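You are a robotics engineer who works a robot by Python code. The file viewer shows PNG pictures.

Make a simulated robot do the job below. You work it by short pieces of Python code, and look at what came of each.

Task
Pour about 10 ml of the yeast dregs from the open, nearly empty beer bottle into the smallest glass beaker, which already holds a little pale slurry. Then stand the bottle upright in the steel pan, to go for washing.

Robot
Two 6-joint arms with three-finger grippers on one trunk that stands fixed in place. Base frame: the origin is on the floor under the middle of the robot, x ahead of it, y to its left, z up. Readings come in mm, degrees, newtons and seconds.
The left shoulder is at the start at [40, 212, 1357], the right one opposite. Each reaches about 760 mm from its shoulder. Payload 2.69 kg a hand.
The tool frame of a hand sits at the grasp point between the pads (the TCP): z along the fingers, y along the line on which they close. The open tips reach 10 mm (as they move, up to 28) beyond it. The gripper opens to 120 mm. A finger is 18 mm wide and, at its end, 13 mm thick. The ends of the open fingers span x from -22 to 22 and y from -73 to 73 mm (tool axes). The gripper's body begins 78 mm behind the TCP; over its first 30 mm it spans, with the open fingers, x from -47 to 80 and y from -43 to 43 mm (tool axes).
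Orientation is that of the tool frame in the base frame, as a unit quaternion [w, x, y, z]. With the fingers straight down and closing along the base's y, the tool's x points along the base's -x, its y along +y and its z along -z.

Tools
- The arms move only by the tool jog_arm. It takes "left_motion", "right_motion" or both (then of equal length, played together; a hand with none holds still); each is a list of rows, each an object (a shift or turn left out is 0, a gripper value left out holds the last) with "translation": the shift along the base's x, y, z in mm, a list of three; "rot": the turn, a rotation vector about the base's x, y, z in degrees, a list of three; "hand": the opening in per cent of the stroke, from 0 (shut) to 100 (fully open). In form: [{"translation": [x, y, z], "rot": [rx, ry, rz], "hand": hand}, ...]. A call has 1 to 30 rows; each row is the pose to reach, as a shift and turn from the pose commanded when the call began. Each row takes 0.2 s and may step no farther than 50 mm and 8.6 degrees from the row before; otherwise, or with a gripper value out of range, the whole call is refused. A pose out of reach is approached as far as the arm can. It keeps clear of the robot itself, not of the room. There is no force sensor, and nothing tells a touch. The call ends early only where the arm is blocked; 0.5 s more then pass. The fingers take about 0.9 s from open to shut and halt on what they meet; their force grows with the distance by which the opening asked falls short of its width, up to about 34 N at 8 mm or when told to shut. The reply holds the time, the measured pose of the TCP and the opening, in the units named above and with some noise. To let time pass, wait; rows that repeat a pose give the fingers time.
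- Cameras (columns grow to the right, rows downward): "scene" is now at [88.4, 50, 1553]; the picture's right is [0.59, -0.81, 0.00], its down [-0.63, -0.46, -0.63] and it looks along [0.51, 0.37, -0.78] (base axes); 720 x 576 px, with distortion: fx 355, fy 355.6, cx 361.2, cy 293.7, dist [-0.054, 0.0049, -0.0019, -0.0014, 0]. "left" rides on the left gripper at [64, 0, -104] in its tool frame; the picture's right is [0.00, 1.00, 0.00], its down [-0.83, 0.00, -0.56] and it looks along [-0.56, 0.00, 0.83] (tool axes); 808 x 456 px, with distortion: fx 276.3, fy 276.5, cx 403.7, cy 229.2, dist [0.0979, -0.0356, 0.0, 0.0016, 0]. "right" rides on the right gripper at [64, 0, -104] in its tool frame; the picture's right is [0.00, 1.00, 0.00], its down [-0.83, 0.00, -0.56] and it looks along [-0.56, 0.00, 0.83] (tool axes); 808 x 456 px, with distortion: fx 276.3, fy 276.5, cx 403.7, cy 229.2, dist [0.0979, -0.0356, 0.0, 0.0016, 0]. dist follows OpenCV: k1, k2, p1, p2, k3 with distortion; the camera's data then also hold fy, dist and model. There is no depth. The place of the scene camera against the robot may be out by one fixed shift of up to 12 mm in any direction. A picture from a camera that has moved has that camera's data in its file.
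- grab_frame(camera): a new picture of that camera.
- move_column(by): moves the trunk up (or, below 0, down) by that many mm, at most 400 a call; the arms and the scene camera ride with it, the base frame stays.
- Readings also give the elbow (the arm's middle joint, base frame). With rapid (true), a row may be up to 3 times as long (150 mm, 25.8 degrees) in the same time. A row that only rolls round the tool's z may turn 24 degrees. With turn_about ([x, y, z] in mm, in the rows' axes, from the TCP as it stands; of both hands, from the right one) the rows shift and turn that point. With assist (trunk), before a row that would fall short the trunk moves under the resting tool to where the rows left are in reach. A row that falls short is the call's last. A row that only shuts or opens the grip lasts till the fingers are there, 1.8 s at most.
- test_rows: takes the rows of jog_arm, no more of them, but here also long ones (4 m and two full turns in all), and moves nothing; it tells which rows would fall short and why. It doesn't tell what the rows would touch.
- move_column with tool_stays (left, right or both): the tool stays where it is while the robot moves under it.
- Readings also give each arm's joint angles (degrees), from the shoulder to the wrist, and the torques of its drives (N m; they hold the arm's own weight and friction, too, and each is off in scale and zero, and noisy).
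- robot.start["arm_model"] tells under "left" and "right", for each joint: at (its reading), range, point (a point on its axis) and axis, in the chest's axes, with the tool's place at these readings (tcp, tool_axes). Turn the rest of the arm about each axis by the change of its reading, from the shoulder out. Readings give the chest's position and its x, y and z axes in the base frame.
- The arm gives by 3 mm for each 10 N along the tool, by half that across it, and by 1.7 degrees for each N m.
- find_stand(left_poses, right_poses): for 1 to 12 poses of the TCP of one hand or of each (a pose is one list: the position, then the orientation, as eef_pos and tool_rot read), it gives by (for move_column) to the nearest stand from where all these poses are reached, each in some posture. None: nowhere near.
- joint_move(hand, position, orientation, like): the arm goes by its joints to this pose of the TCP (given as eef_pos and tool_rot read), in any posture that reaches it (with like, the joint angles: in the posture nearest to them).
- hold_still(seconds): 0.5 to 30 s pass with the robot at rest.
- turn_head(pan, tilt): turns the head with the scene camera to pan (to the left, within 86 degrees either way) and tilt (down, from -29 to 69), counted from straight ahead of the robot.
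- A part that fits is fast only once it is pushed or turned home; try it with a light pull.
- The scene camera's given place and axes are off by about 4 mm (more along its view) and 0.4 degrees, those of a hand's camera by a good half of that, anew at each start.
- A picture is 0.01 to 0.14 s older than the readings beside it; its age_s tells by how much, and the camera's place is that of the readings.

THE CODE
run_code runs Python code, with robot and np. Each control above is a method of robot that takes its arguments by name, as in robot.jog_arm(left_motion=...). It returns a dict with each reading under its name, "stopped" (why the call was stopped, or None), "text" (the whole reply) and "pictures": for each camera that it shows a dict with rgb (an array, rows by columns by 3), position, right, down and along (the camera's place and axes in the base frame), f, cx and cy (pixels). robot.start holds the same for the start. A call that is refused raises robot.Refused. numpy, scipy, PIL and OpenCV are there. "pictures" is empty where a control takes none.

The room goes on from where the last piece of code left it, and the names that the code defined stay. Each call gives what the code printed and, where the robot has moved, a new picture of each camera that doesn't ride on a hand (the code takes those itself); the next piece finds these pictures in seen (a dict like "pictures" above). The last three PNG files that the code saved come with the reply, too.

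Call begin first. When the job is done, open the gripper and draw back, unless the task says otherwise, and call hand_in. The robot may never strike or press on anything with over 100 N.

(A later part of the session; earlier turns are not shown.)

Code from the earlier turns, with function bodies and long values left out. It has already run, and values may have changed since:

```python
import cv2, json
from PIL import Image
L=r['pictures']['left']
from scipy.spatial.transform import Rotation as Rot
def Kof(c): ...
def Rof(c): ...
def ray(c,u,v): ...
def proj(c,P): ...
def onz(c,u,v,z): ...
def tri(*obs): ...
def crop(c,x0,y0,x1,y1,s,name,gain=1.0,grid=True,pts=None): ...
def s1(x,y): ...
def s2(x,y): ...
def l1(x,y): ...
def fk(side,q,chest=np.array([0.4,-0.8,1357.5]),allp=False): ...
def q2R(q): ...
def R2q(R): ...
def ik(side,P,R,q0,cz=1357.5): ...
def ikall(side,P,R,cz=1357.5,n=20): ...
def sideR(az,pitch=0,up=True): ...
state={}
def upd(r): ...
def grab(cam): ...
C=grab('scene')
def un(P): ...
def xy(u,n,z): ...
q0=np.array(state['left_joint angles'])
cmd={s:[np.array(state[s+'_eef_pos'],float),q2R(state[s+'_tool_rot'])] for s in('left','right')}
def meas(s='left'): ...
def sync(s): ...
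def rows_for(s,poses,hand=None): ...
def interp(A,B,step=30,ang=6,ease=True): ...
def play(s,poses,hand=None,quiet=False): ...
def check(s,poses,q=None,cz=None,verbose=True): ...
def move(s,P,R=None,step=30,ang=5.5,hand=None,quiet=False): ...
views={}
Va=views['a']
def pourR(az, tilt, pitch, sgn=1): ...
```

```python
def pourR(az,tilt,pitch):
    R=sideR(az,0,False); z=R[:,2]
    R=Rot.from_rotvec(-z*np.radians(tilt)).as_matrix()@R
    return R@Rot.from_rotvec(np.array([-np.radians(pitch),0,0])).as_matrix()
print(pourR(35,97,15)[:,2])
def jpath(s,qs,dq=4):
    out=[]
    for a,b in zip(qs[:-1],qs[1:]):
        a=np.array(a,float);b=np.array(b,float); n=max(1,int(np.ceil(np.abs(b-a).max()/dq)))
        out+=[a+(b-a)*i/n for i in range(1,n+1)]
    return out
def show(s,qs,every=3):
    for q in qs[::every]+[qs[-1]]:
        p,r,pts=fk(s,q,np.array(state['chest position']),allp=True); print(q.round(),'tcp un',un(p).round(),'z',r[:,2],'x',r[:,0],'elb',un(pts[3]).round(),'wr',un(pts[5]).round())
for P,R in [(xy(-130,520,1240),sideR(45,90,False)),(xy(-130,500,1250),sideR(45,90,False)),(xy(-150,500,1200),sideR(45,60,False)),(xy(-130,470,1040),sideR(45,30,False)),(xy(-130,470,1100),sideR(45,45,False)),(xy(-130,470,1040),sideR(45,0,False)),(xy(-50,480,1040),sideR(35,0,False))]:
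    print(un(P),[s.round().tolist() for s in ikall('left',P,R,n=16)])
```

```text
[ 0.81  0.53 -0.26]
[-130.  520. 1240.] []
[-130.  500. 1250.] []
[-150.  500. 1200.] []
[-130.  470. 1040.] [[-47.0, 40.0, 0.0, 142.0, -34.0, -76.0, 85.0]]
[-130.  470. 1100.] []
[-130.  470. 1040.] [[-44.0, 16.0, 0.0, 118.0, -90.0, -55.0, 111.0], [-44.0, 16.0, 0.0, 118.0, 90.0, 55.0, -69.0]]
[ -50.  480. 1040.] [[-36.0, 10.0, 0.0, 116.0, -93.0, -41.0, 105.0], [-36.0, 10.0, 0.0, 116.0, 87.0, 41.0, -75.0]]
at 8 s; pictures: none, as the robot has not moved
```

```python
q0=np.array(state['left_joint angles'])
qT=ik('left',xy(-130,470,1060),sideR(45,0,False),[-44,16,0,118,90,55,-69])[0]; print(qT)
show('left',jpath('left',[q0,qT]))
print()
w1=[-15,85,0,125,110,-70,20]; w2=[-45,50,0,135,100,-20,-30]
show('left',jpath('left',[q0,w1,w2,qT]))
```

```text
[-45.41  17.96   0.   123.    93.56  56.05 -73.66]
[ 13. 105.   0. 105. 110. -96.  56.] tcp un [-112.  525. 1266.] z [ 0.04 -0.04 -1.  ] x [-0.76 -0.65 -0.  ] elb [-315.  384. 1440.] wr [-125.  525. 1486.]
[  9.  99.   0. 106. 109. -84.  46.] tcp un [ -63.  529. 1223.] z [ 0.16 -0.19 -0.97] x [-0.87 -0.49 -0.04] elb [-311.  397. 1405.] wr [-117.  535. 1436.]
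[  4.  92.   0. 108. 108. -73.  36.] tcp un [ -16.  527. 1187.] z [ 0.27 -0.33 -0.9 ] x [-0.92 -0.36 -0.14] elb [-309.  404. 1370.] wr [-110.  537. 1386.]
[ -0.  85.   0. 109. 106. -61.  26.] tcp un [  25.  520. 1160.] z [ 0.38 -0.46 -0.8 ] x [-0.92 -0.27 -0.27] elb [-308.  404. 1333.] wr [-105.  533. 1337.]
[ -5.  78.   0. 111. 105. -49.  16.] tcp un [  60.  512. 1141.] z [ 0.49 -0.55 -0.68] x [-0.87 -0.25 -0.43] elb [-308.  397. 1297.] wr [-102.  522. 1290.]
[ -9.  72.   0. 112. 104. -38.   6.] tcp un [  85.  506. 1128.] z [ 0.6  -0.59 -0.53] x [-0.77 -0.27 -0.58] elb [-309.  384. 1263.] wr [-102.  505. 1245.]
[-14.  65.   0. 113. 102. -26.  -4.] tcp un [ 100.  504. 1121.] z [ 0.72 -0.58 -0.38] x [-0.63 -0.32 -0.7 ] elb [-310.  364. 1231.] wr [-103.  483. 1205.]
[-18.  58.   0. 115. 101. -14. -14.] tcp un [ 102.  506. 1116.] z [ 0.83 -0.51 -0.24] x [-0.47 -0.38 -0.8 ] elb [-313.  339. 1203.] wr [-106.  456. 1168.]
[-23.  52.   0. 116. 100.  -2. -24.] tcp un [  93.  510. 1111.] z [ 0.92 -0.38 -0.12] x [-0.28 -0.42 -0.86] elb [-315.  308. 1179.] wr [-109.  425. 1137.]
[-27.  45.   0. 117.  99.   9. -34.] tcp un [  69.  515. 1104.] z [ 0.98 -0.19 -0.03] x [-0.11 -0.41 -0.91] elb [-317.  274. 1160.] wr [-113.  392. 1111.]
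[-32.  38.   0. 119.  97.  21. -44.] tcp un [  34.  517. 1094.] z [1.   0.03 0.02] x [ 0.03 -0.35 -0.94] elb [-318.  236. 1147.] wr [-118.  357. 1091.]
[-36.  31.   0. 120.  96.  33. -54.] tcp un [ -13.  512. 1083.] z [0.96 0.26 0.03] x [ 0.1  -0.24 -0.97] elb [-318.  197. 1140.] wr [-123.  321. 1075.]
[-41.  25.   0. 122.  95.  44. -64.] tcp un [ -69.  498. 1071.] z [0.87 0.5  0.02] x [ 0.09 -0.11 -0.99] elb [-316.  156. 1138.] wr [-127.  285. 1065.]
[-45.  18.   0. 123.  94.  56. -74.] tcp un [-130.  470. 1060.] z [ 0.71  0.71 -0.  ] x [ 0. -0. -1.] elb [-312.  115. 1142.] wr [-130.  250. 1060.]
[-45.  18.   0. 123.  94.  56. -74.] tcp un [-130.  470. 1060.] z [ 0.71  0.71 -0.  ] x [ 0. -0. -1.] elb [-312.  115. 1142.] wr [-130.  250. 1060.]

[ 12. 105.   0. 107. 110. -97.  55.] tcp un [-114.  515. 1258.] z [-0.01 -0.04 -1.  ] x [-0.78 -0.62  0.03] elb [-313.  385. 1439.] wr [-119.  522. 1478.]
[  3.  99.   0. 113. 110. -88.  43.] tcp un [ -76.  480. 1189.] z [-0.05 -0.19 -0.98] x [-0.93 -0.35  0.12] elb [-308.  401. 1403.] wr [ -98.  517. 1405.]
[ -6.  92.   0. 119. 110. -79.  32.] tcp un [ -46.  426. 1133.] z [-0.09 -0.36 -0.93] x [-0.99 -0.08  0.13] elb [-308.  405. 1364.] wr [ -87.  497. 1338.]
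[-15.  85.   0. 125. 110. -70.  20.] tcp un [ -22.  361. 1097.] z [-0.12 -0.53 -0.84] x [-0.99  0.14  0.06] elb [-313.  398. 1326.] wr [ -86.  464. 1281.]
[-22.  77.   0. 127. 108. -58.   8.] tcp un [  12.  329. 1076.] z [-0.01 -0.69 -0.72] x [-0.98  0.17 -0.15] elb [-322.  380. 1286.] wr [ -95.  439. 1234.]
[-29.  69.   0. 130. 105. -47.  -3.] tcp un [  40.  304. 1067.] z [ 0.14 -0.8  -0.58] x [-0.93  0.1  -0.35] elb [-333.  352. 1252.] wr [-106.  407. 1196.]
[-36.  61.   0. 132. 103. -35. -15.] tcp un [  61.  289. 1067.] z [ 0.32 -0.84 -0.45] x [-0.84 -0.03 -0.54] elb [-345.  315. 1225.] wr [-119.  370. 1166.]
[-43.  53.   0. 134. 101. -24. -26.] tcp un [  71.  288. 1071.] z [ 0.51 -0.79 -0.33] x [-0.71 -0.18 -0.68] elb [-357.  272. 1208.] wr [-132.  331. 1144.]
[-45.  47.   0. 134.  99. -12. -34.] tcp un [  75.  321. 1075.] z [ 0.71 -0.66 -0.25] x [-0.55 -0.29 -0.78] elb [-359.  242. 1196.] wr [-138.  313. 1131.]
[-45.  42.   0. 132.  98.  -1. -41.] tcp un [  68.  368. 1078.] z [ 0.87 -0.46 -0.18] x [-0.37 -0.35 -0.86] elb [-355.  221. 1184.] wr [-139.  305. 1118.]
[-45.  37.   0. 130.  97.  10. -47.] tcp un [  47.  410. 1079.] z [ 0.97 -0.23 -0.12] x [-0.2  -0.35 -0.92] elb [-349.  200. 1173.] wr [-140.  296. 1106.]
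[-45.  32.   0. 128.  96.  22. -54.] tcp un [  13.  444. 1078.] z [ 1.    0.02 -0.07] x [-0.06 -0.3  -0.95] elb [-342.  178. 1164.] wr [-139.  286. 1094.]
[-45.  28.   0. 127.  95.  33. -61.] tcp un [ -30.  467. 1074.] z [ 0.96  0.27 -0.04] x [ 0.02 -0.2  -0.98] elb [-334.  157. 1155.] wr [-137.  275. 1082.]
[-45.  23.   0. 125.  95.  45. -67.] tcp un [ -79.  476. 1068.] z [ 0.86  0.51 -0.01] x [ 0.04 -0.1  -0.99] elb [-323.  136. 1148.] wr [-134.  263. 1071.]
[-45.  18.   0. 123.  94.  56. -74.] tcp un [-130.  470. 1060.] z [ 0.71  0.71 -0.  ] x [ 0. -0. -1.] elb [-312.  115. 1142.] wr [-130.  250. 1060.]
[-45.  18.   0. 123.  94.  56. -74.] tcp un [-130.  470. 1060.] z [ 0.71  0.71 -0.  ] x [ 0. -0. -1.] elb [-312.  115. 1142.] wr [-130.  250. 1060.]
at 8 s; pictures: none, as the robot has not moved
```

```python
def jm(s,q):
    q=np.array(q,float); p,r=fk(s,q,np.array(state['chest position']))
    res=upd(robot.joint_move(hand=s,position=[float(v) for v in p],orientation=R2q(r),like=[float(v) for v in q]))
    cmd[s]=[p,r]; P,R=meas(s)
    print('jm',un(P).round(),state[s+'_joint angles'],'err',np.linalg.norm(P-p).round(1),'chest',state['chest position'])
    if res['stopped'] or np.linalg.norm(P-p)>6: print(res['text']); sync(s); raise RuntimeError('jm')
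for q in [[0,97,0,116,110,-84,38],[-18,81,0,126,109,-65,15],[-42,54,0,133,101,-27,-25],[-45,33,0,128,96,20,-53],qT]:
    jm('left',q)
views['b']=grab('left')
crop(views['b'],0,0,808,456,2,'b.png',1.2)
```

```text
jm [ -63.  462. 1170.] [0.4, 97.1, 0.0, 116.7, 109.8, -84.2, 38.7] err 1.1 chest [0.1, -0.8, 1357.5]
jm [  -5.  345. 1086.] [-17.2, 80.0, 0.0, 126.4, 107.9, -66.1, 16.2] err 1.2 chest [0.1, 0.4, 1358.2]
jm [  63.  284. 1062.] [-42.1, 53.8, 0.0, 132.9, 101.7, -27.0, -25.8] err 2.4 chest [0.9, 0.5, 1357.2]
jm [  18.  443. 1074.] [-44.9, 33.6, 0.0, 127.9, 96.6, 19.9, -53.1] err 1.3 chest [1.1, 0.5, 1357.2]
jm [-131.  472. 1058.] [-45.6, 18.4, 0.0, 122.7, 93.3, 55.8, -73.0] err 1.3 chest [1.1, 0.1, 1357.2]
at 14 s; pictures: scene, b.png
```

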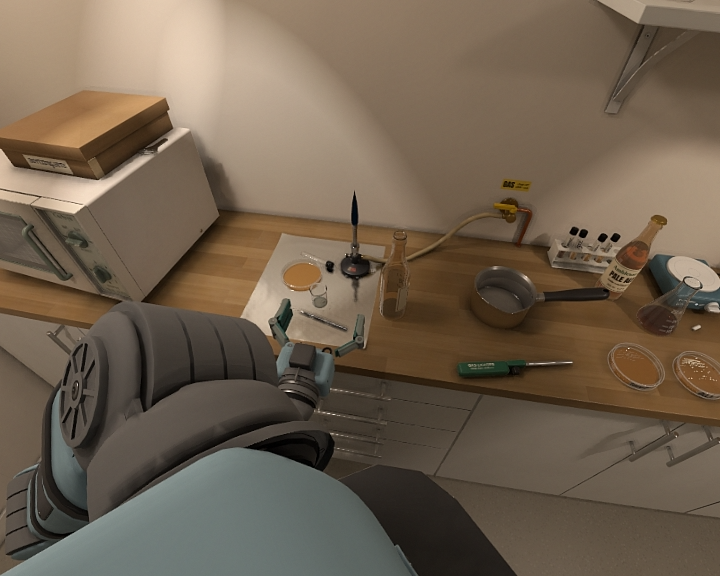

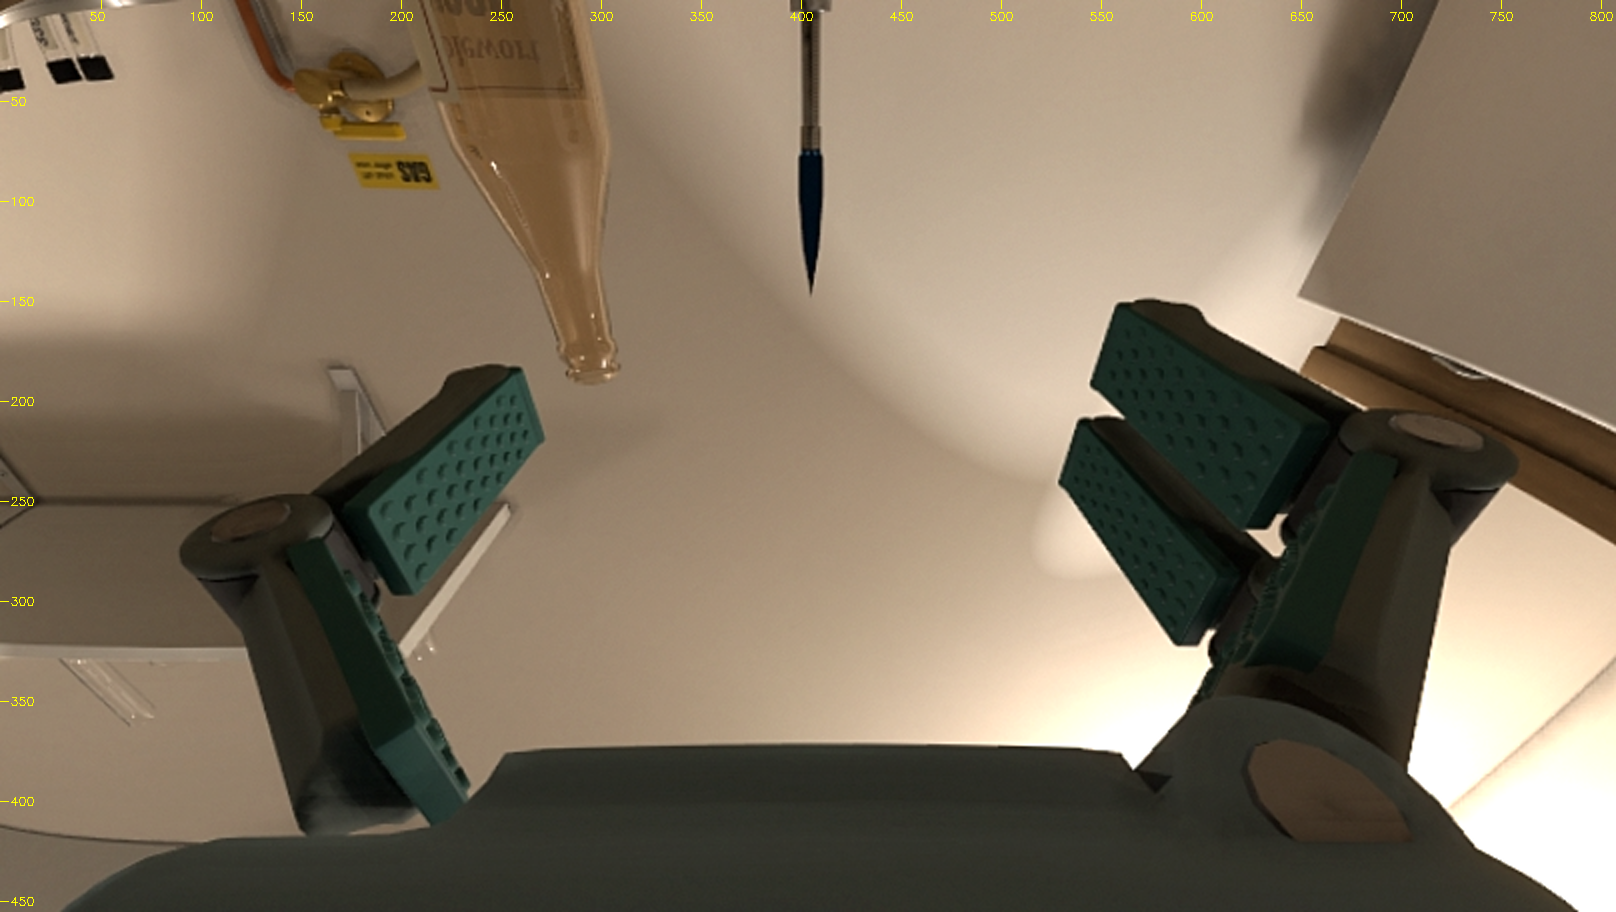

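```python
def up(c): return c['rgb'][::-1,::-1]
def trymove(name,P,R):
    w,q=check('left',interp(cmd['left'],(P,R)))
    if w>3: print('skip',name); return
    move('left',P,R); robot.hold_still(seconds=0.5); views[name]=grab('left')
trymove('c',xy(-150,540,1030),sideR(50,22,False))
trymove('d',xy(-186,580,1015),sideR(52,22,False))
for n in 'cd':
    if n in views: crop(views[n],0,0,808,456,2,n+'.png',1.2)
```

```text
check worst 0.0 maxjump 12.1 [-39.  44.   0. 127. 143.  73. -86.]
left at [ 275.4  488.6 1029.1] un [-150.76  540.23 1029.1 ] err 1.2 mm 0.28 deg q [-39.6, 44.1, 0.0, 126.8, 142.8, 72.1, -85.7] grip 120.0 chest 1357.2
check worst 0.0 maxjump 5.7 [-40.  53.   0. 117. 147.  69. -74.]
left at [ 277.7  540.2 1015.3] un [-185.62  578.34 1015.3 ] err 1.7 mm 0.34 deg q [-40.1, 52.8, 0.0, 116.6, 146.6, 68.2, -74.2] grip 120.0 chest 1357.2
at 18 s; pictures: scene, c.png, d.png
```

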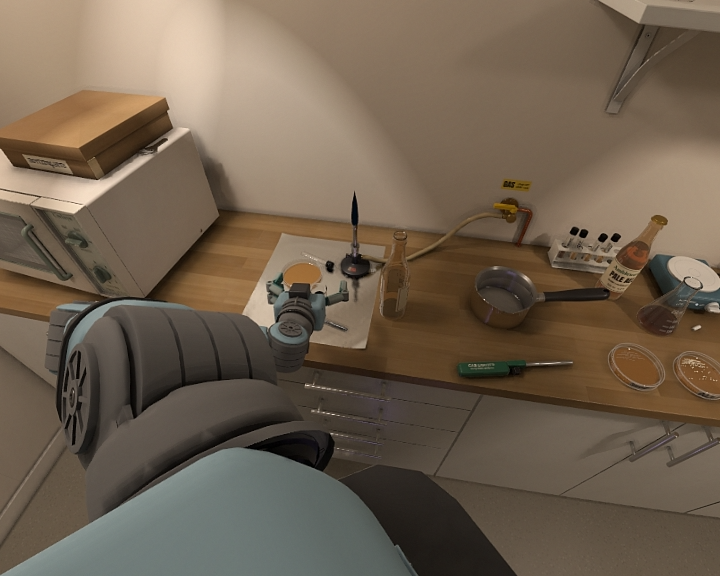

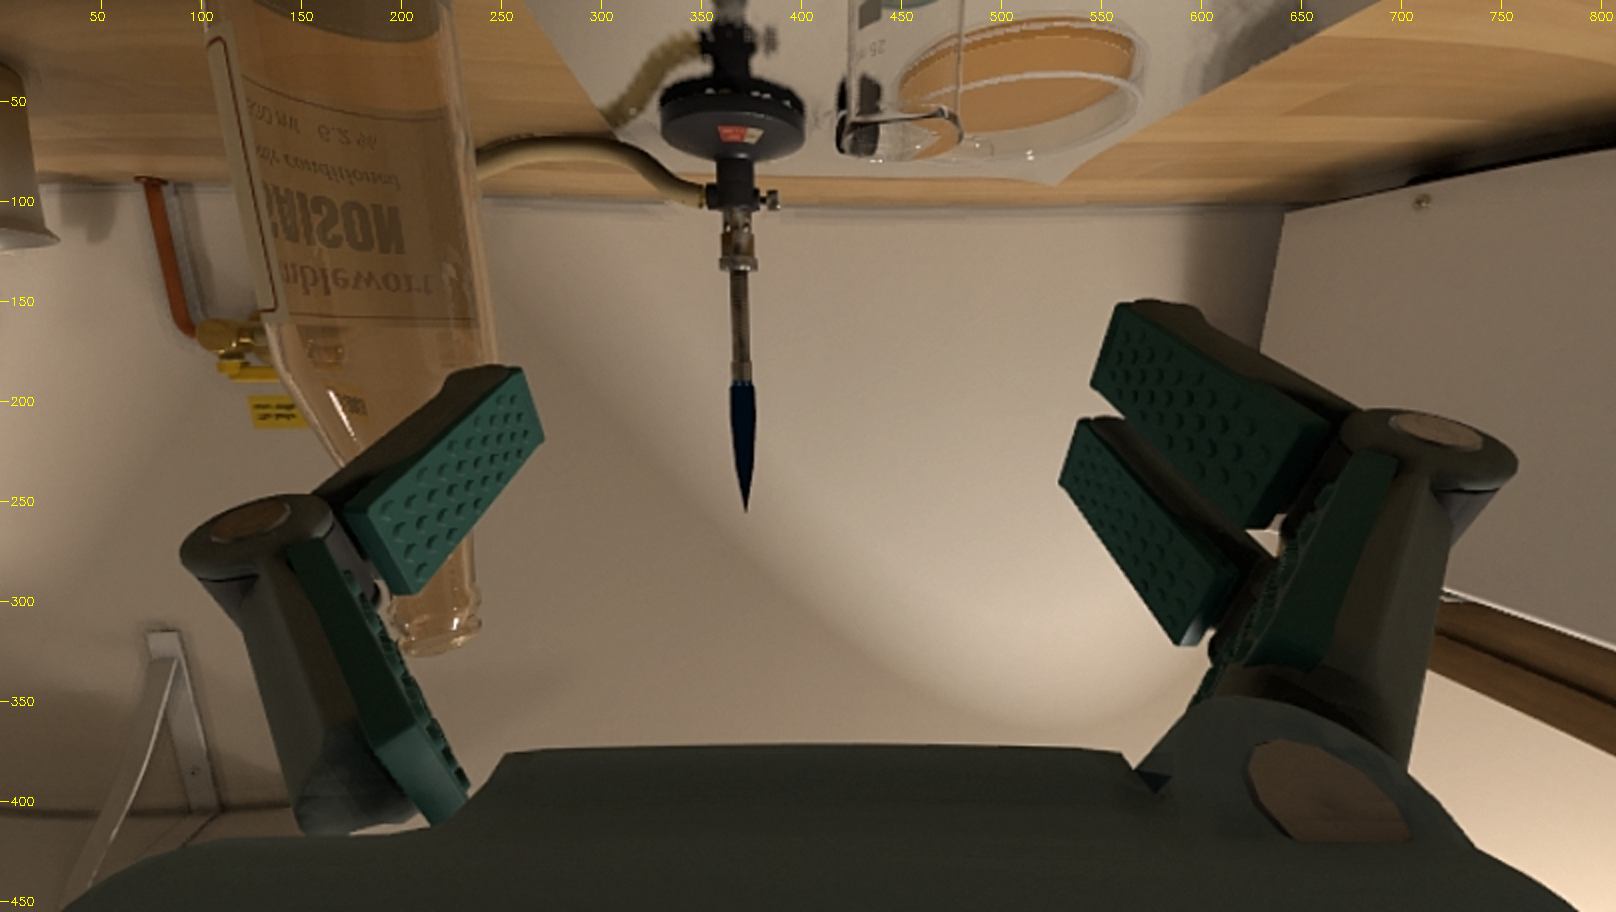

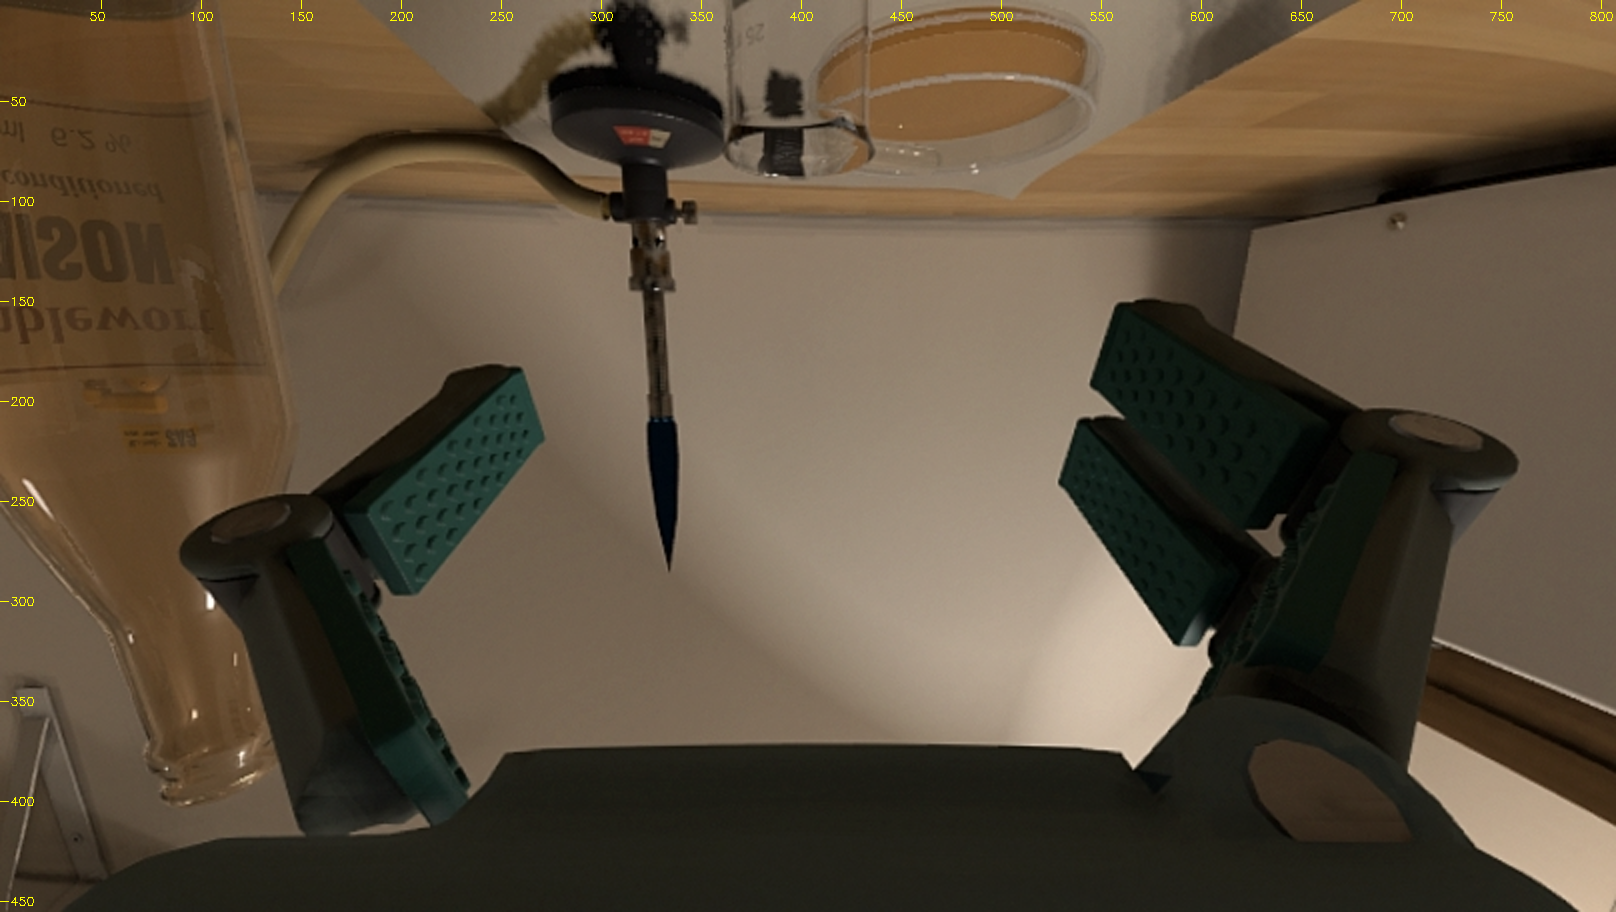

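```python
move('left',xy(-150,500,1060),sideR(45,12,False))
trymove('e',xy(-130,530,1040),pourR(40,90,10))
trymove('f',xy(-130,580,1030),pourR(40,90,10))
trymove('g',xy(-130,500,1050),pourR(40,90,10))
trymove('h',xy(30,510,1040),pourR(30,90,5))
def side(c): return np.ascontiguousarray(np.rot90(c['rgb'],-1))
Image.fromarray(np.hstack([side(views[n]) for n in 'efgh' if n in views])).save('a.png')
```

```text
left at [ 248.1  458.9 1059.8] un [-149.06  499.92 1059.8 ] err 1.0 mm 0.51 deg q [-48.6, 37.3, 0.0, 131.3, 122.4, 67.7, -81.3] grip 120.0 chest 1357.2
check worst 0.0 maxjump 6.1 [-43.  37.   0. 122. 119.  58.  13.]
left at [ 282.9  468.2 1040.9] un [-131.03  531.11 1040.9 ] err 1.8 mm 0.21 deg q [-42.7, 36.9, 0.0, 121.5, 119.2, 57.6, 12.4] grip 120.0 chest 1357.2
check worst 0.0 maxjump 4.4 [-36.  42.   0. 112. 124.  54.  15.]
left at [ 317.8  503.5 1028.8] un [-131.31  580.75 1028.8 ] err 1.9 mm 0.21 deg q [-35.6, 41.5, 0.0, 112.0, 123.6, 53.8, 15.3] grip 120.0 chest 1357.2
check worst 0.0 maxjump 4.4 [-47.  34.   0. 127. 116.  59.  10.]
left at [ 261.1  447.  1050.9] un [-131.45  500.7  1050.9 ] err 1.8 mm 0.15 deg q [-47.2, 33.9, 0.0, 126.9, 116.1, 58.8, 10.7] grip 120.0 chest 1357.2
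check worst 0.0 maxjump 4.9 [-23.   5.   0. 115. 107.  33. -12.]
left at [ 382.2  339.5 1040.9] un [  30.19  510.32 1040.9 ] err 1.0 mm 0.28 deg q [-22.9, 4.7, 0.0, 115.2, 107.3, 33.0, -12.0] grip 120.0 chest 1357.2
at 31 s; pictures: scene, a.png
```

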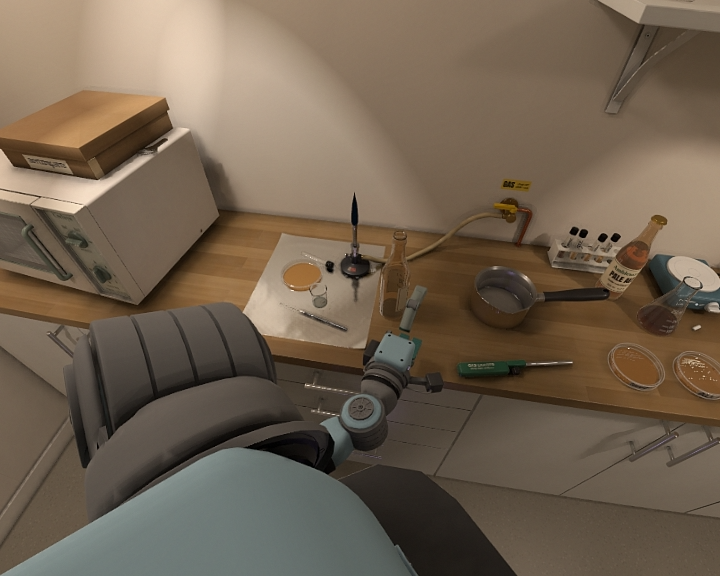

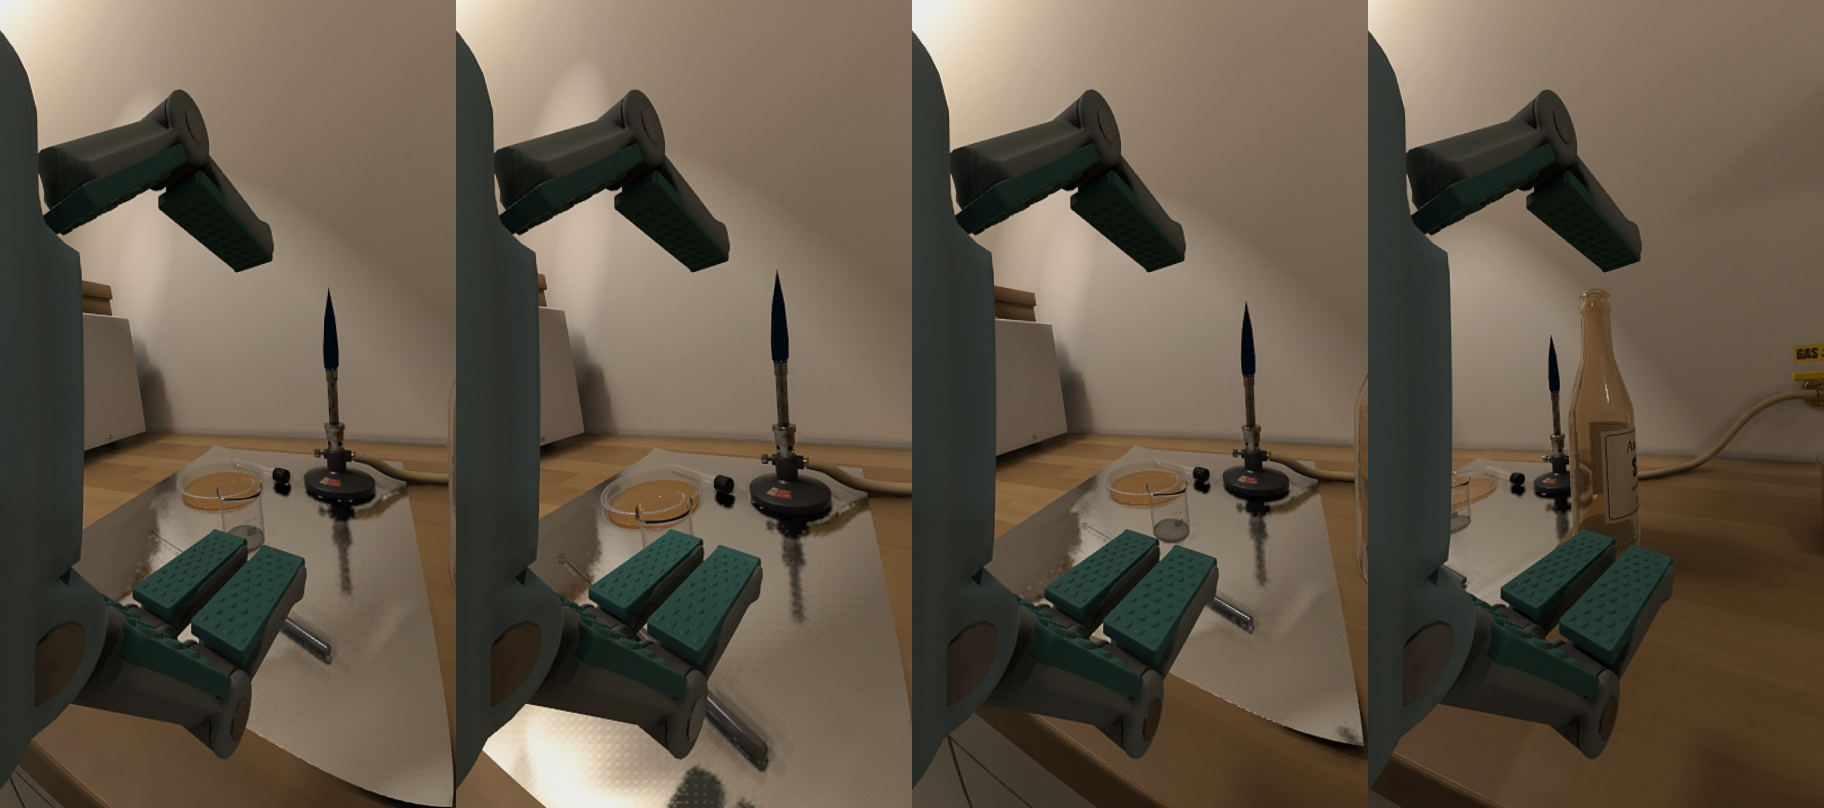

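```python
def avg(cam,n=6):
    cs=[grab(cam) for i in range(n)]; c=dict(cs[-1]); c['rgb']=np.mean([x['rgb'] for x in cs],0).round().astype(np.uint8)
    for k in('position','right','down','along'): c[k]=np.mean([x[k] for x in cs],0)
    return c
Sh=avg('scene',4); P,R=meas()
tp=[[0,0,0],[64,0,-104],[80,0,-104],[100,0,-104],[120,0,-104],[100,0,-124],[100,0,-144],[120,0,-144],[0,0,-220],[0,0,-78]]
crop(Sh,340,270,470,440,7,'a.png',1.5,pts=proj(Sh,P+np.array(tp)@R.T))
print(proj(Sh,P+np.array(tp)@R.T))
trymove('i',xy(-60,510,1030),pourR(40,90,10)); views['i']=avg('left')
trymove('j',xy(-215,540,1030),pourR(50,90,15)); views['j']=avg('left')
trymove('k',xy(-235,590,1025),pourR(50,90,15)); views['k']=avg('left')
Image.fromarray(np.hstack([side(views[n]) for n in 'ijk' if n in views])).save('b.png')
```

```text
[[416.14 321.5 ]
 [433.55 377.95]
 [443.2  381.65]
 [455.45 386.34]
 [467.9  391.1 ]
 [452.28 396.56]
 [448.94 407.26]
 [461.95 412.44]
 [367.49 423.58]
 [401.63 352.15]]
check worst 0.0 maxjump 4.6 [-32.  16.   0. 121. 115.  48.  -7.]
left at [ 319.6  402.9 1029. ] un [ -58.9   510.88 1029.  ] err 1.7 mm 0.23 deg q [-31.6, 15.3, 0.0, 120.6, 114.8, 48.0, -6.5] grip 120.0 chest 1357.2
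check worst 0.0 maxjump 7.1 [-54.  53.   0. 120. 131.  72.  29.]
left at [ 231.2  533.8 1029.1] un [-213.97  540.94 1029.1 ] err 1.7 mm 0.22 deg q [-53.1, 52.6, 0.0, 119.6, 130.5, 71.5, 28.3] grip 120.0 chest 1357.2
check worst 0.0 maxjump 4.7 [-52.  62.   0. 110. 136.  67.  37.]
left at [ 252.9  584.1 1024.9] un [-234.19  591.85 1024.9 ] err 2.0 mm 0.28 deg q [-50.7, 60.6, 0.0, 109.6, 135.7, 66.8, 36.3] grip 120.0 chest 1357.2
at 37 s; pictures: scene, a.png, b.png
```

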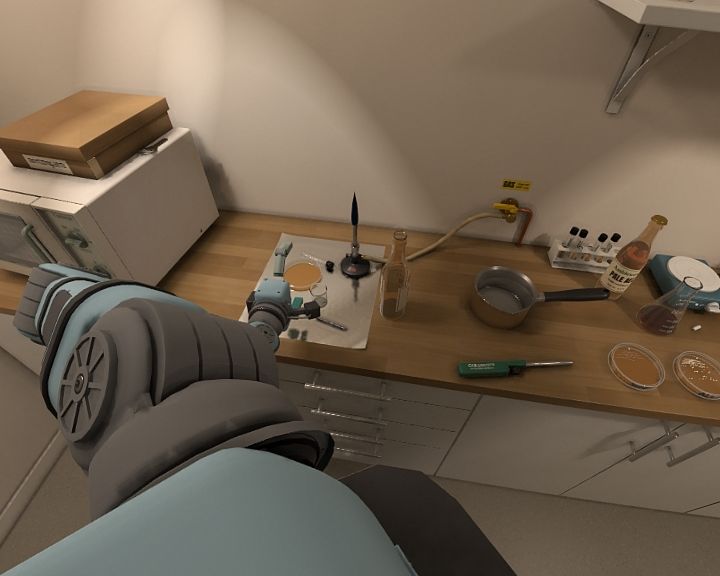

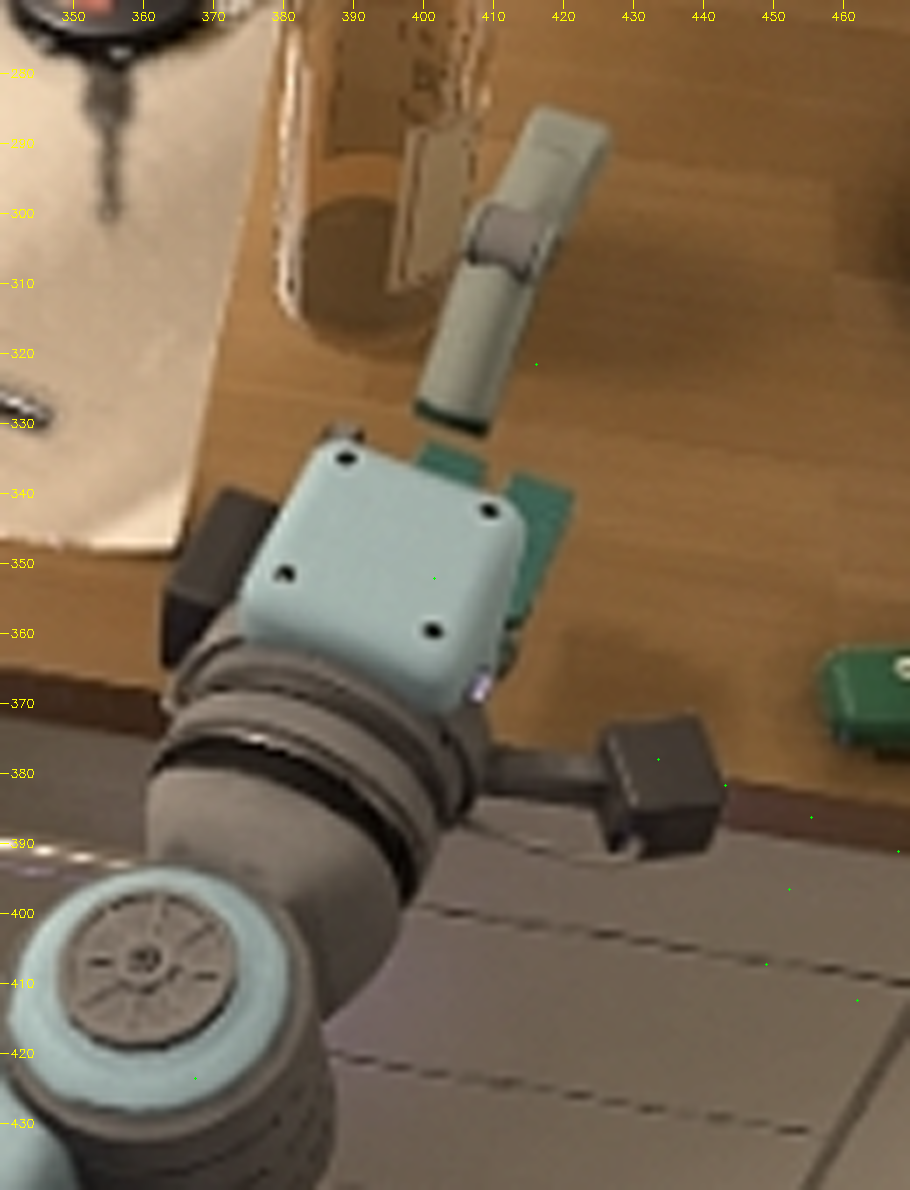

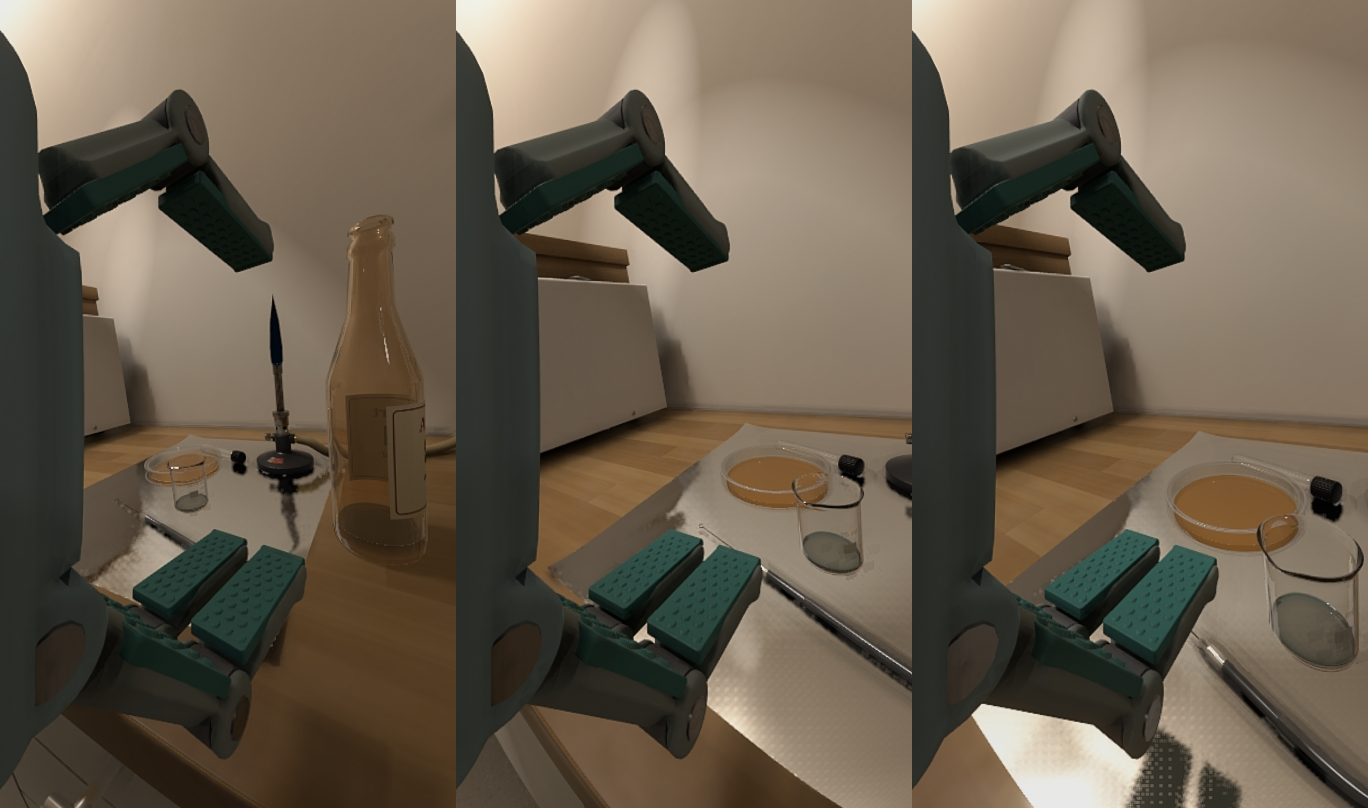

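```python
def rect(c,T,hw,z0,z1,s,gain=1.4,circles=(),tick=10,prof=None,raw=False):
    T=np.array([T[0],T[1],0.]); o=np.array(c['position']); d=T-o; d[2]=0; d/=np.linalg.norm(d); r=np.array([d[1],-d[0],0])
    a=np.arange(-hw,hw,1/s); z=np.arange(z1,z0,-1/s); A,Z=np.meshgrid(a,z)
    Pp=T+A.reshape(-1,1)*r+Z.reshape(-1,1)*np.array([0,0,1.])
    uv=proj(c,Pp).reshape(A.shape+(2,)).astype(np.float32)
    im=cv2.remap(c['rgb'],uv[...,0],uv[...,1],cv2.INTER_CUBIC)
    if raw: return im
    im=np.clip(im*float(gain),0,255).astype(np.uint8)
    def topx(Q):
        Q=np.atleast_2d(Q); t=((T-o)@d)/((Q-o)@d); W=o+(Q-o)*t[:,None]; return np.stack([((W-T)@r+hw)*s,(z1-W[:,2])*s],1)
    for zz in range(int(np.ceil(z0/tick))*tick,int(z1),tick):
        Y=int((z1-zz)*s); cv2.line(im,(0,Y),(8,Y),(255,255,0),1); cv2.putText(im,str(zz),(10,Y+4),0,0.4,(255,255,0),1)
    for aa in range(-int(hw//tick)*tick,int(hw),tick):
        X=int((aa+hw)*s); cv2.line(im,(X,0),(X,8),(255,255,0),1); cv2.putText(im,str(aa),(X-8,20),0,0.4,(255,255,0),1)
    for (cx,cy,cz,cr) in circles:
        th=np.linspace(0,2*np.pi,40,endpoint=False)
        for p in topx(np.stack([cx+cr*np.cos(th),cy+cr*np.sin(th),cz+0*th],1)): cv2.circle(im,(int(round(p[0])),int(round(p[1]))),1,(0,255,0),-1)
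    return im
BK=np.array([302,568.])
ims=[rect(views[n],BK,30,910,1000,7) for n in 'kjgi']
Image.fromarray(np.hstack(ims)).save('a.png')
ims=[rect(views[n],BK,30,910,1000,7) for n in 'cdef']
Image.fromarray(np.hstack(ims)).save('b.png')
BT=np.array([425,457.])
ims=[rect(views[n],BT,45,900,1160,4,1.6) for n in 'ihbcd']
Image.fromarray(np.hstack(ims)).save('c.png')
for n in views: print(n,views[n]['position'],un(views[n]['position']))
```

```text
a [ 231.9  416.7 1385.3] [-130.67  458.63 1385.3 ]
b [167.7 353.7 996.4] [-131.52  368.69  996.4 ]
c [ 197.5  397.3 1011.2] [-141.28  420.59 1011.2 ]
d [205.2 447.1 995.3] [-171.05  461.25  995.3 ]
e [ 245.2  351.9 1057.9] [ -75.45  422.21 1057.9 ]
f [ 281.3  389.  1046.7] [ -76.16  473.97 1046.7 ]
g [ 224.1  332.7 1068.7] [ -76.79  393.72 1068.7 ]
h [ 323.5  234.1 1049.6] [  63.22  394.28 1049.6 ]
i [ 281.6  289.3 1048.8] [  -5.44  403.69 1048.8 ]
j [ 214.8  416.8 1056.3] [-142.84  446.61 1056.3 ]
k [ 236.7  466.6 1051.6] [-162.56  497.31 1051.6 ]
at 37 s; pictures: a.png, b.png, c.png
```

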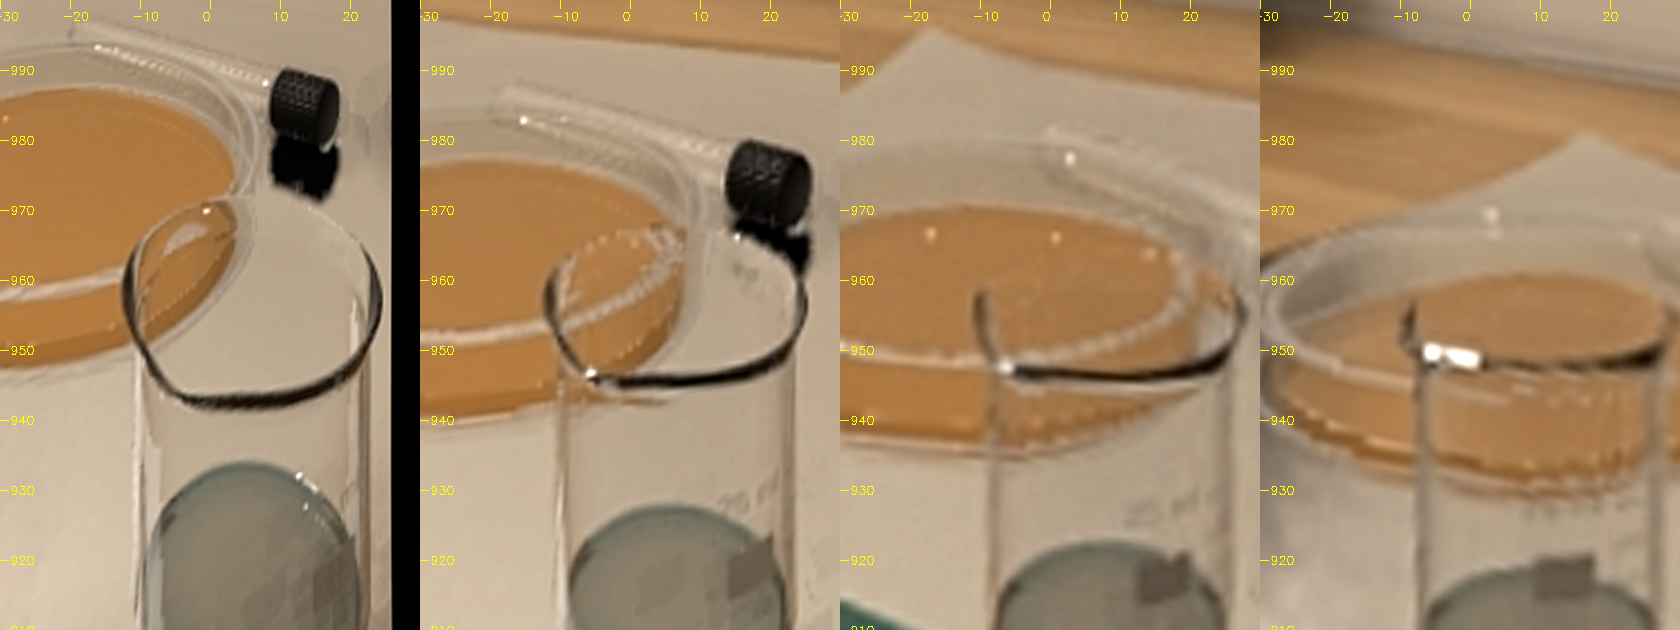

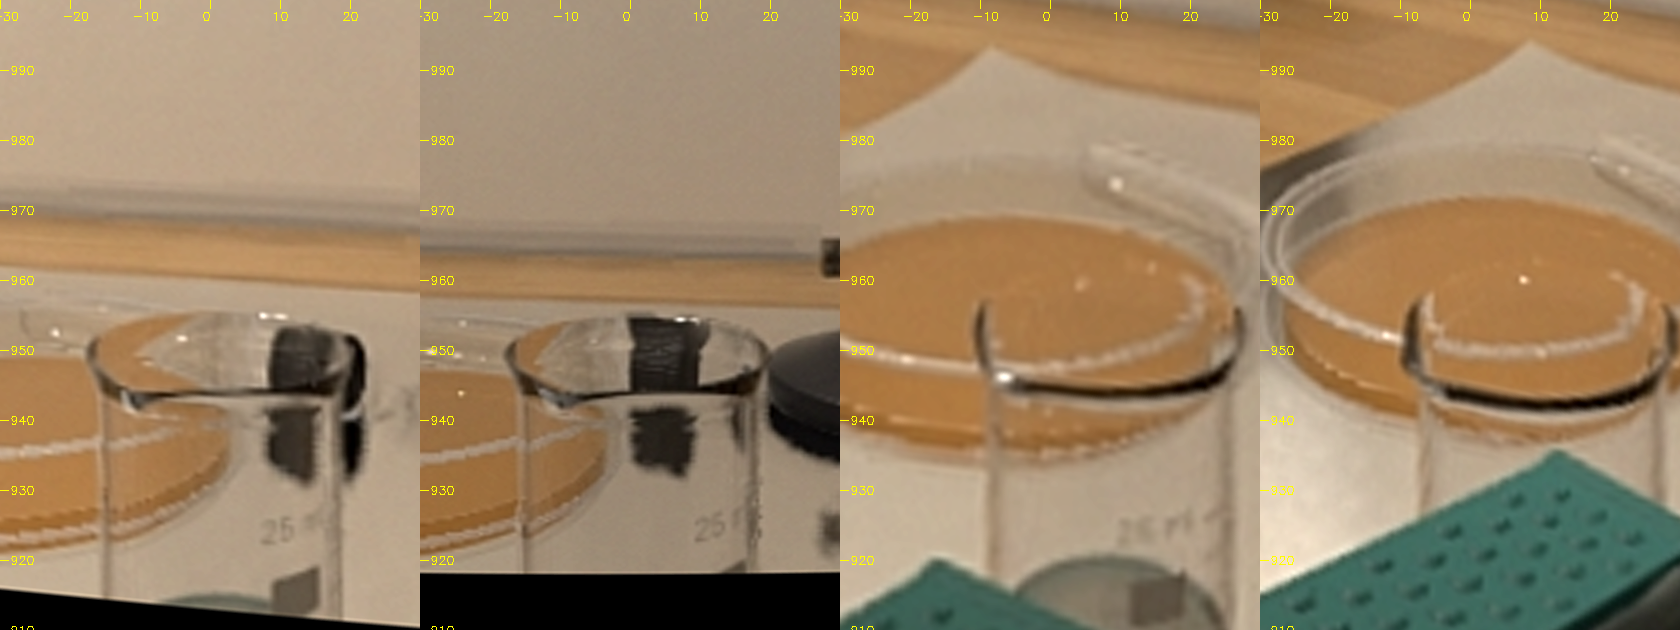

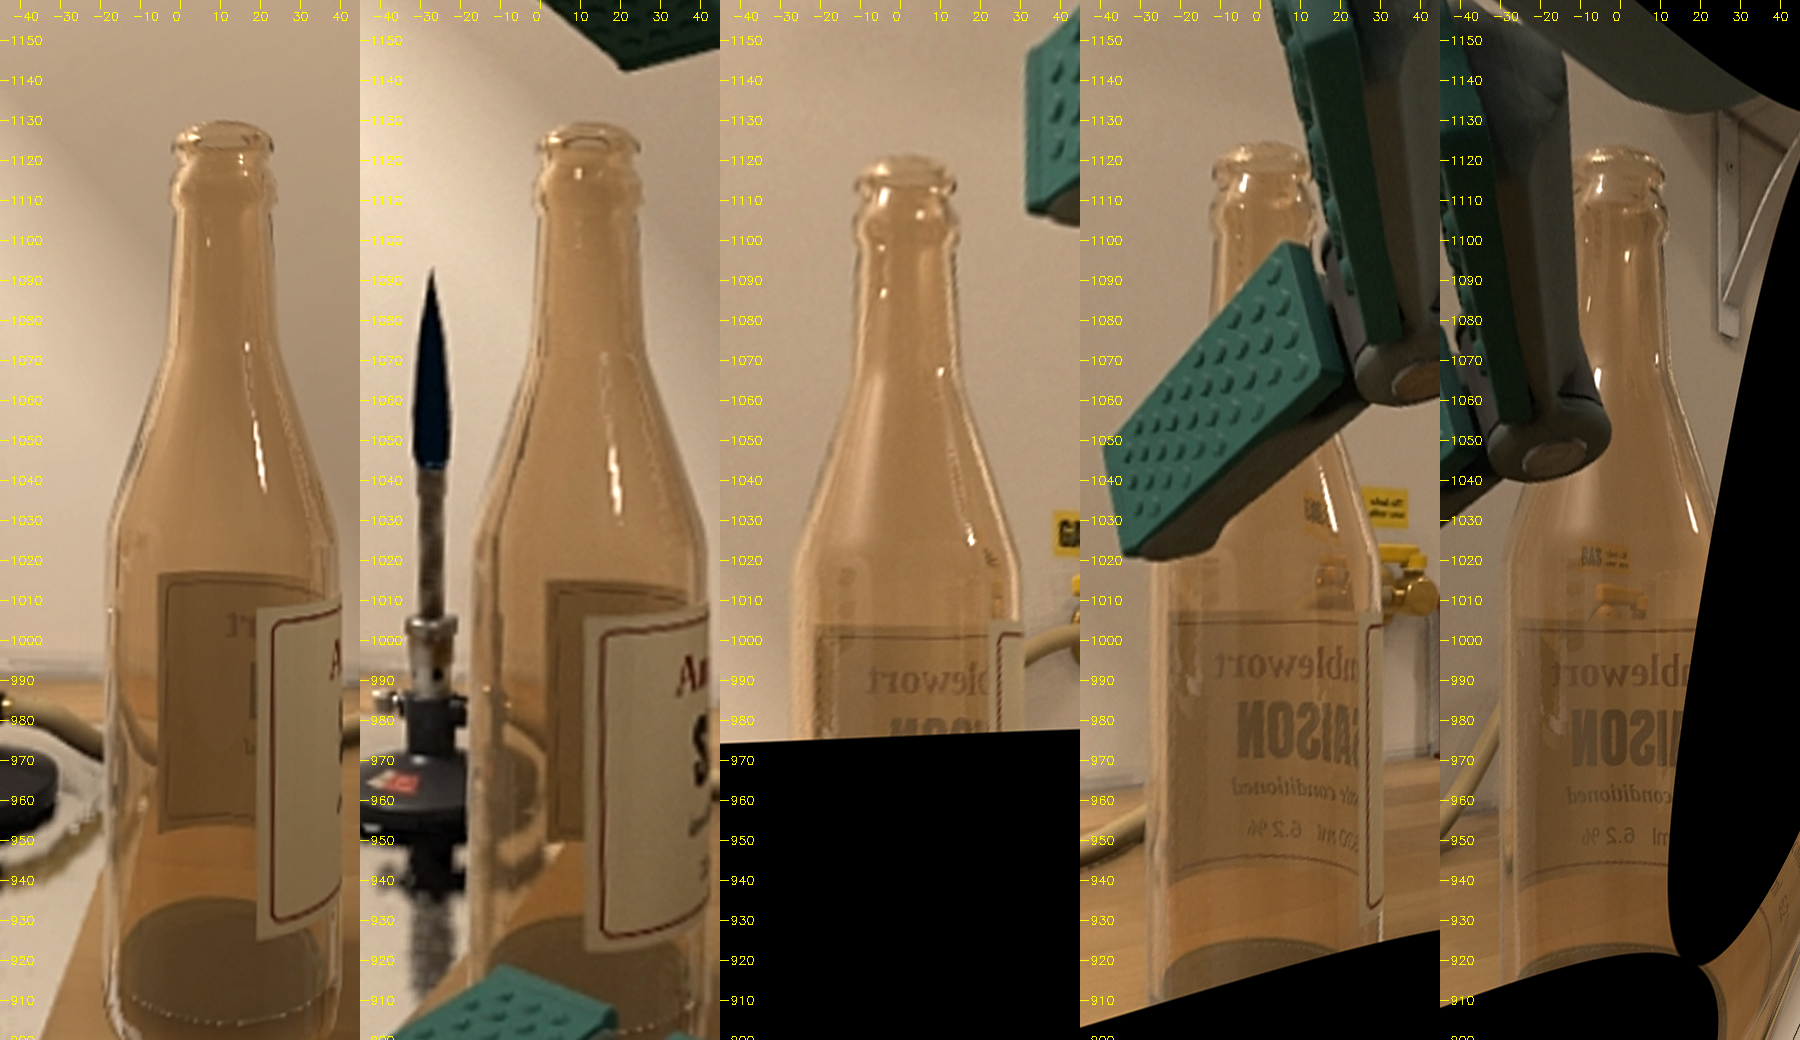

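```python
views['L']=L
def sv(n,x,y): return (views[n],y,455-x)   # from side() picture coords
V=views
FP={}
FP['tip']=tri((V['a'],404.3,305),(V['c'],372.5,256),(V['d'],334,285.5),sv('e',328.5,288),sv('i',273,295))
FP['fbase']=tri((V['a'],404,262),(V['c'],370,189),(V['d'],330,209),sv('e',331,369),sv('i',277,364))
FP['foilBL']=tri((V['a'],509.5,256.5),l1(1406,152),(V['c'],527,92),sv('j',746-456,423))
FP['foilFR']=tri((V['a'],358,80.5),l1(825,122),sv('g',1363-912,745))
FP['foilBR']=tri((V['a'],374,255.5),l1(1054,393),sv('e',403,462))
FP['red']=tri((V['a'],404.5,212.5),(V['c'],370,66.5),(V['d'],321,68),sv('e',333,484))
FP['cap']=tri((V['a'],436.5,214.5),sv('e',282,475),sv('k',1326-912,489))
FP['screw']=tri((V['c'],711,100.5),(V['d'],699,110.5),sv('e',109,437),sv('k',1075-912,418))
FP['gas']=tri((V['b'],196.5,85.5),l1(903,710),(V['d'],80,218))
for k,v in FP.items(): print(k,v)
def sheet(keys,names,fn,h=12,s=6,VV=None):
    rows=[]
    for k in keys:
        row=[]
        for n in names:
            c=(VV or V)[n]; P=FP[k][0]; p=proj(c,P)[0]; t=np.zeros((2*h*s,2*h*s,3),np.uint8)
            if (P-c['position'])@c['along']>0 and -3<p[0]<811 and -3<p[1]<459:
                gx,gy=np.meshgrid((np.arange(2*h*s)-h*s)/s+p[0],(np.arange(2*h*s)-h*s)/s+p[1])
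                t=np.clip(cv2.remap(c['rgb'],gx.astype(np.float32),gy.astype(np.float32),cv2.INTER_CUBIC)*1.4,0,255).astype(np.uint8)
                cv2.circle(t,(h*s,h*s),2,(0,255,0),-1)
            cv2.putText(t,k+' '+n,(2,12),0,.4,(255,255,0),1); t[0]=255;t[:,0]=255
            row.append(t)
        rows.append(np.hstack(row))
    Image.fromarray(np.vstack(rows)).save(fn)
sheet(list(FP),'Labcdefghijk','a.png')
```

```text
tip (array([ 452.23,  631.09, 1124.26]), [4.4, 5.4, 1.1, 4.7, 5.1])
fbase (array([ 450.41,  629.23, 1036.78]), [4.4, 4.0, 2.0, 4.2, 5.3])
foilBL (array([353.07, 862.88, 904.88]), [3.1, 5.3, 3.9, 8.1])
foilFR (array([318.04, 406.05, 912.53]), [1.2, 4.3, 4.6])
foilBR (array([561.35, 646.82, 902.61]), [1.8, 5.6, 7.0])
red (array([432.93, 616.97, 908.41]), [1.9, 2.8, 1.3, 5.2])
cap (array([392.97, 660.33, 913.15]), [5.9, 4.4, 2.1])
screw (array([ 153.64, 1045.57,  917.62]), [0.7, 1.9, 0.9, 1.1])
gas (array([ 851.12,  492.13, 1069.94]), [0.9, 4.0, 4.7])
at 37 s; pictures: a.png
```

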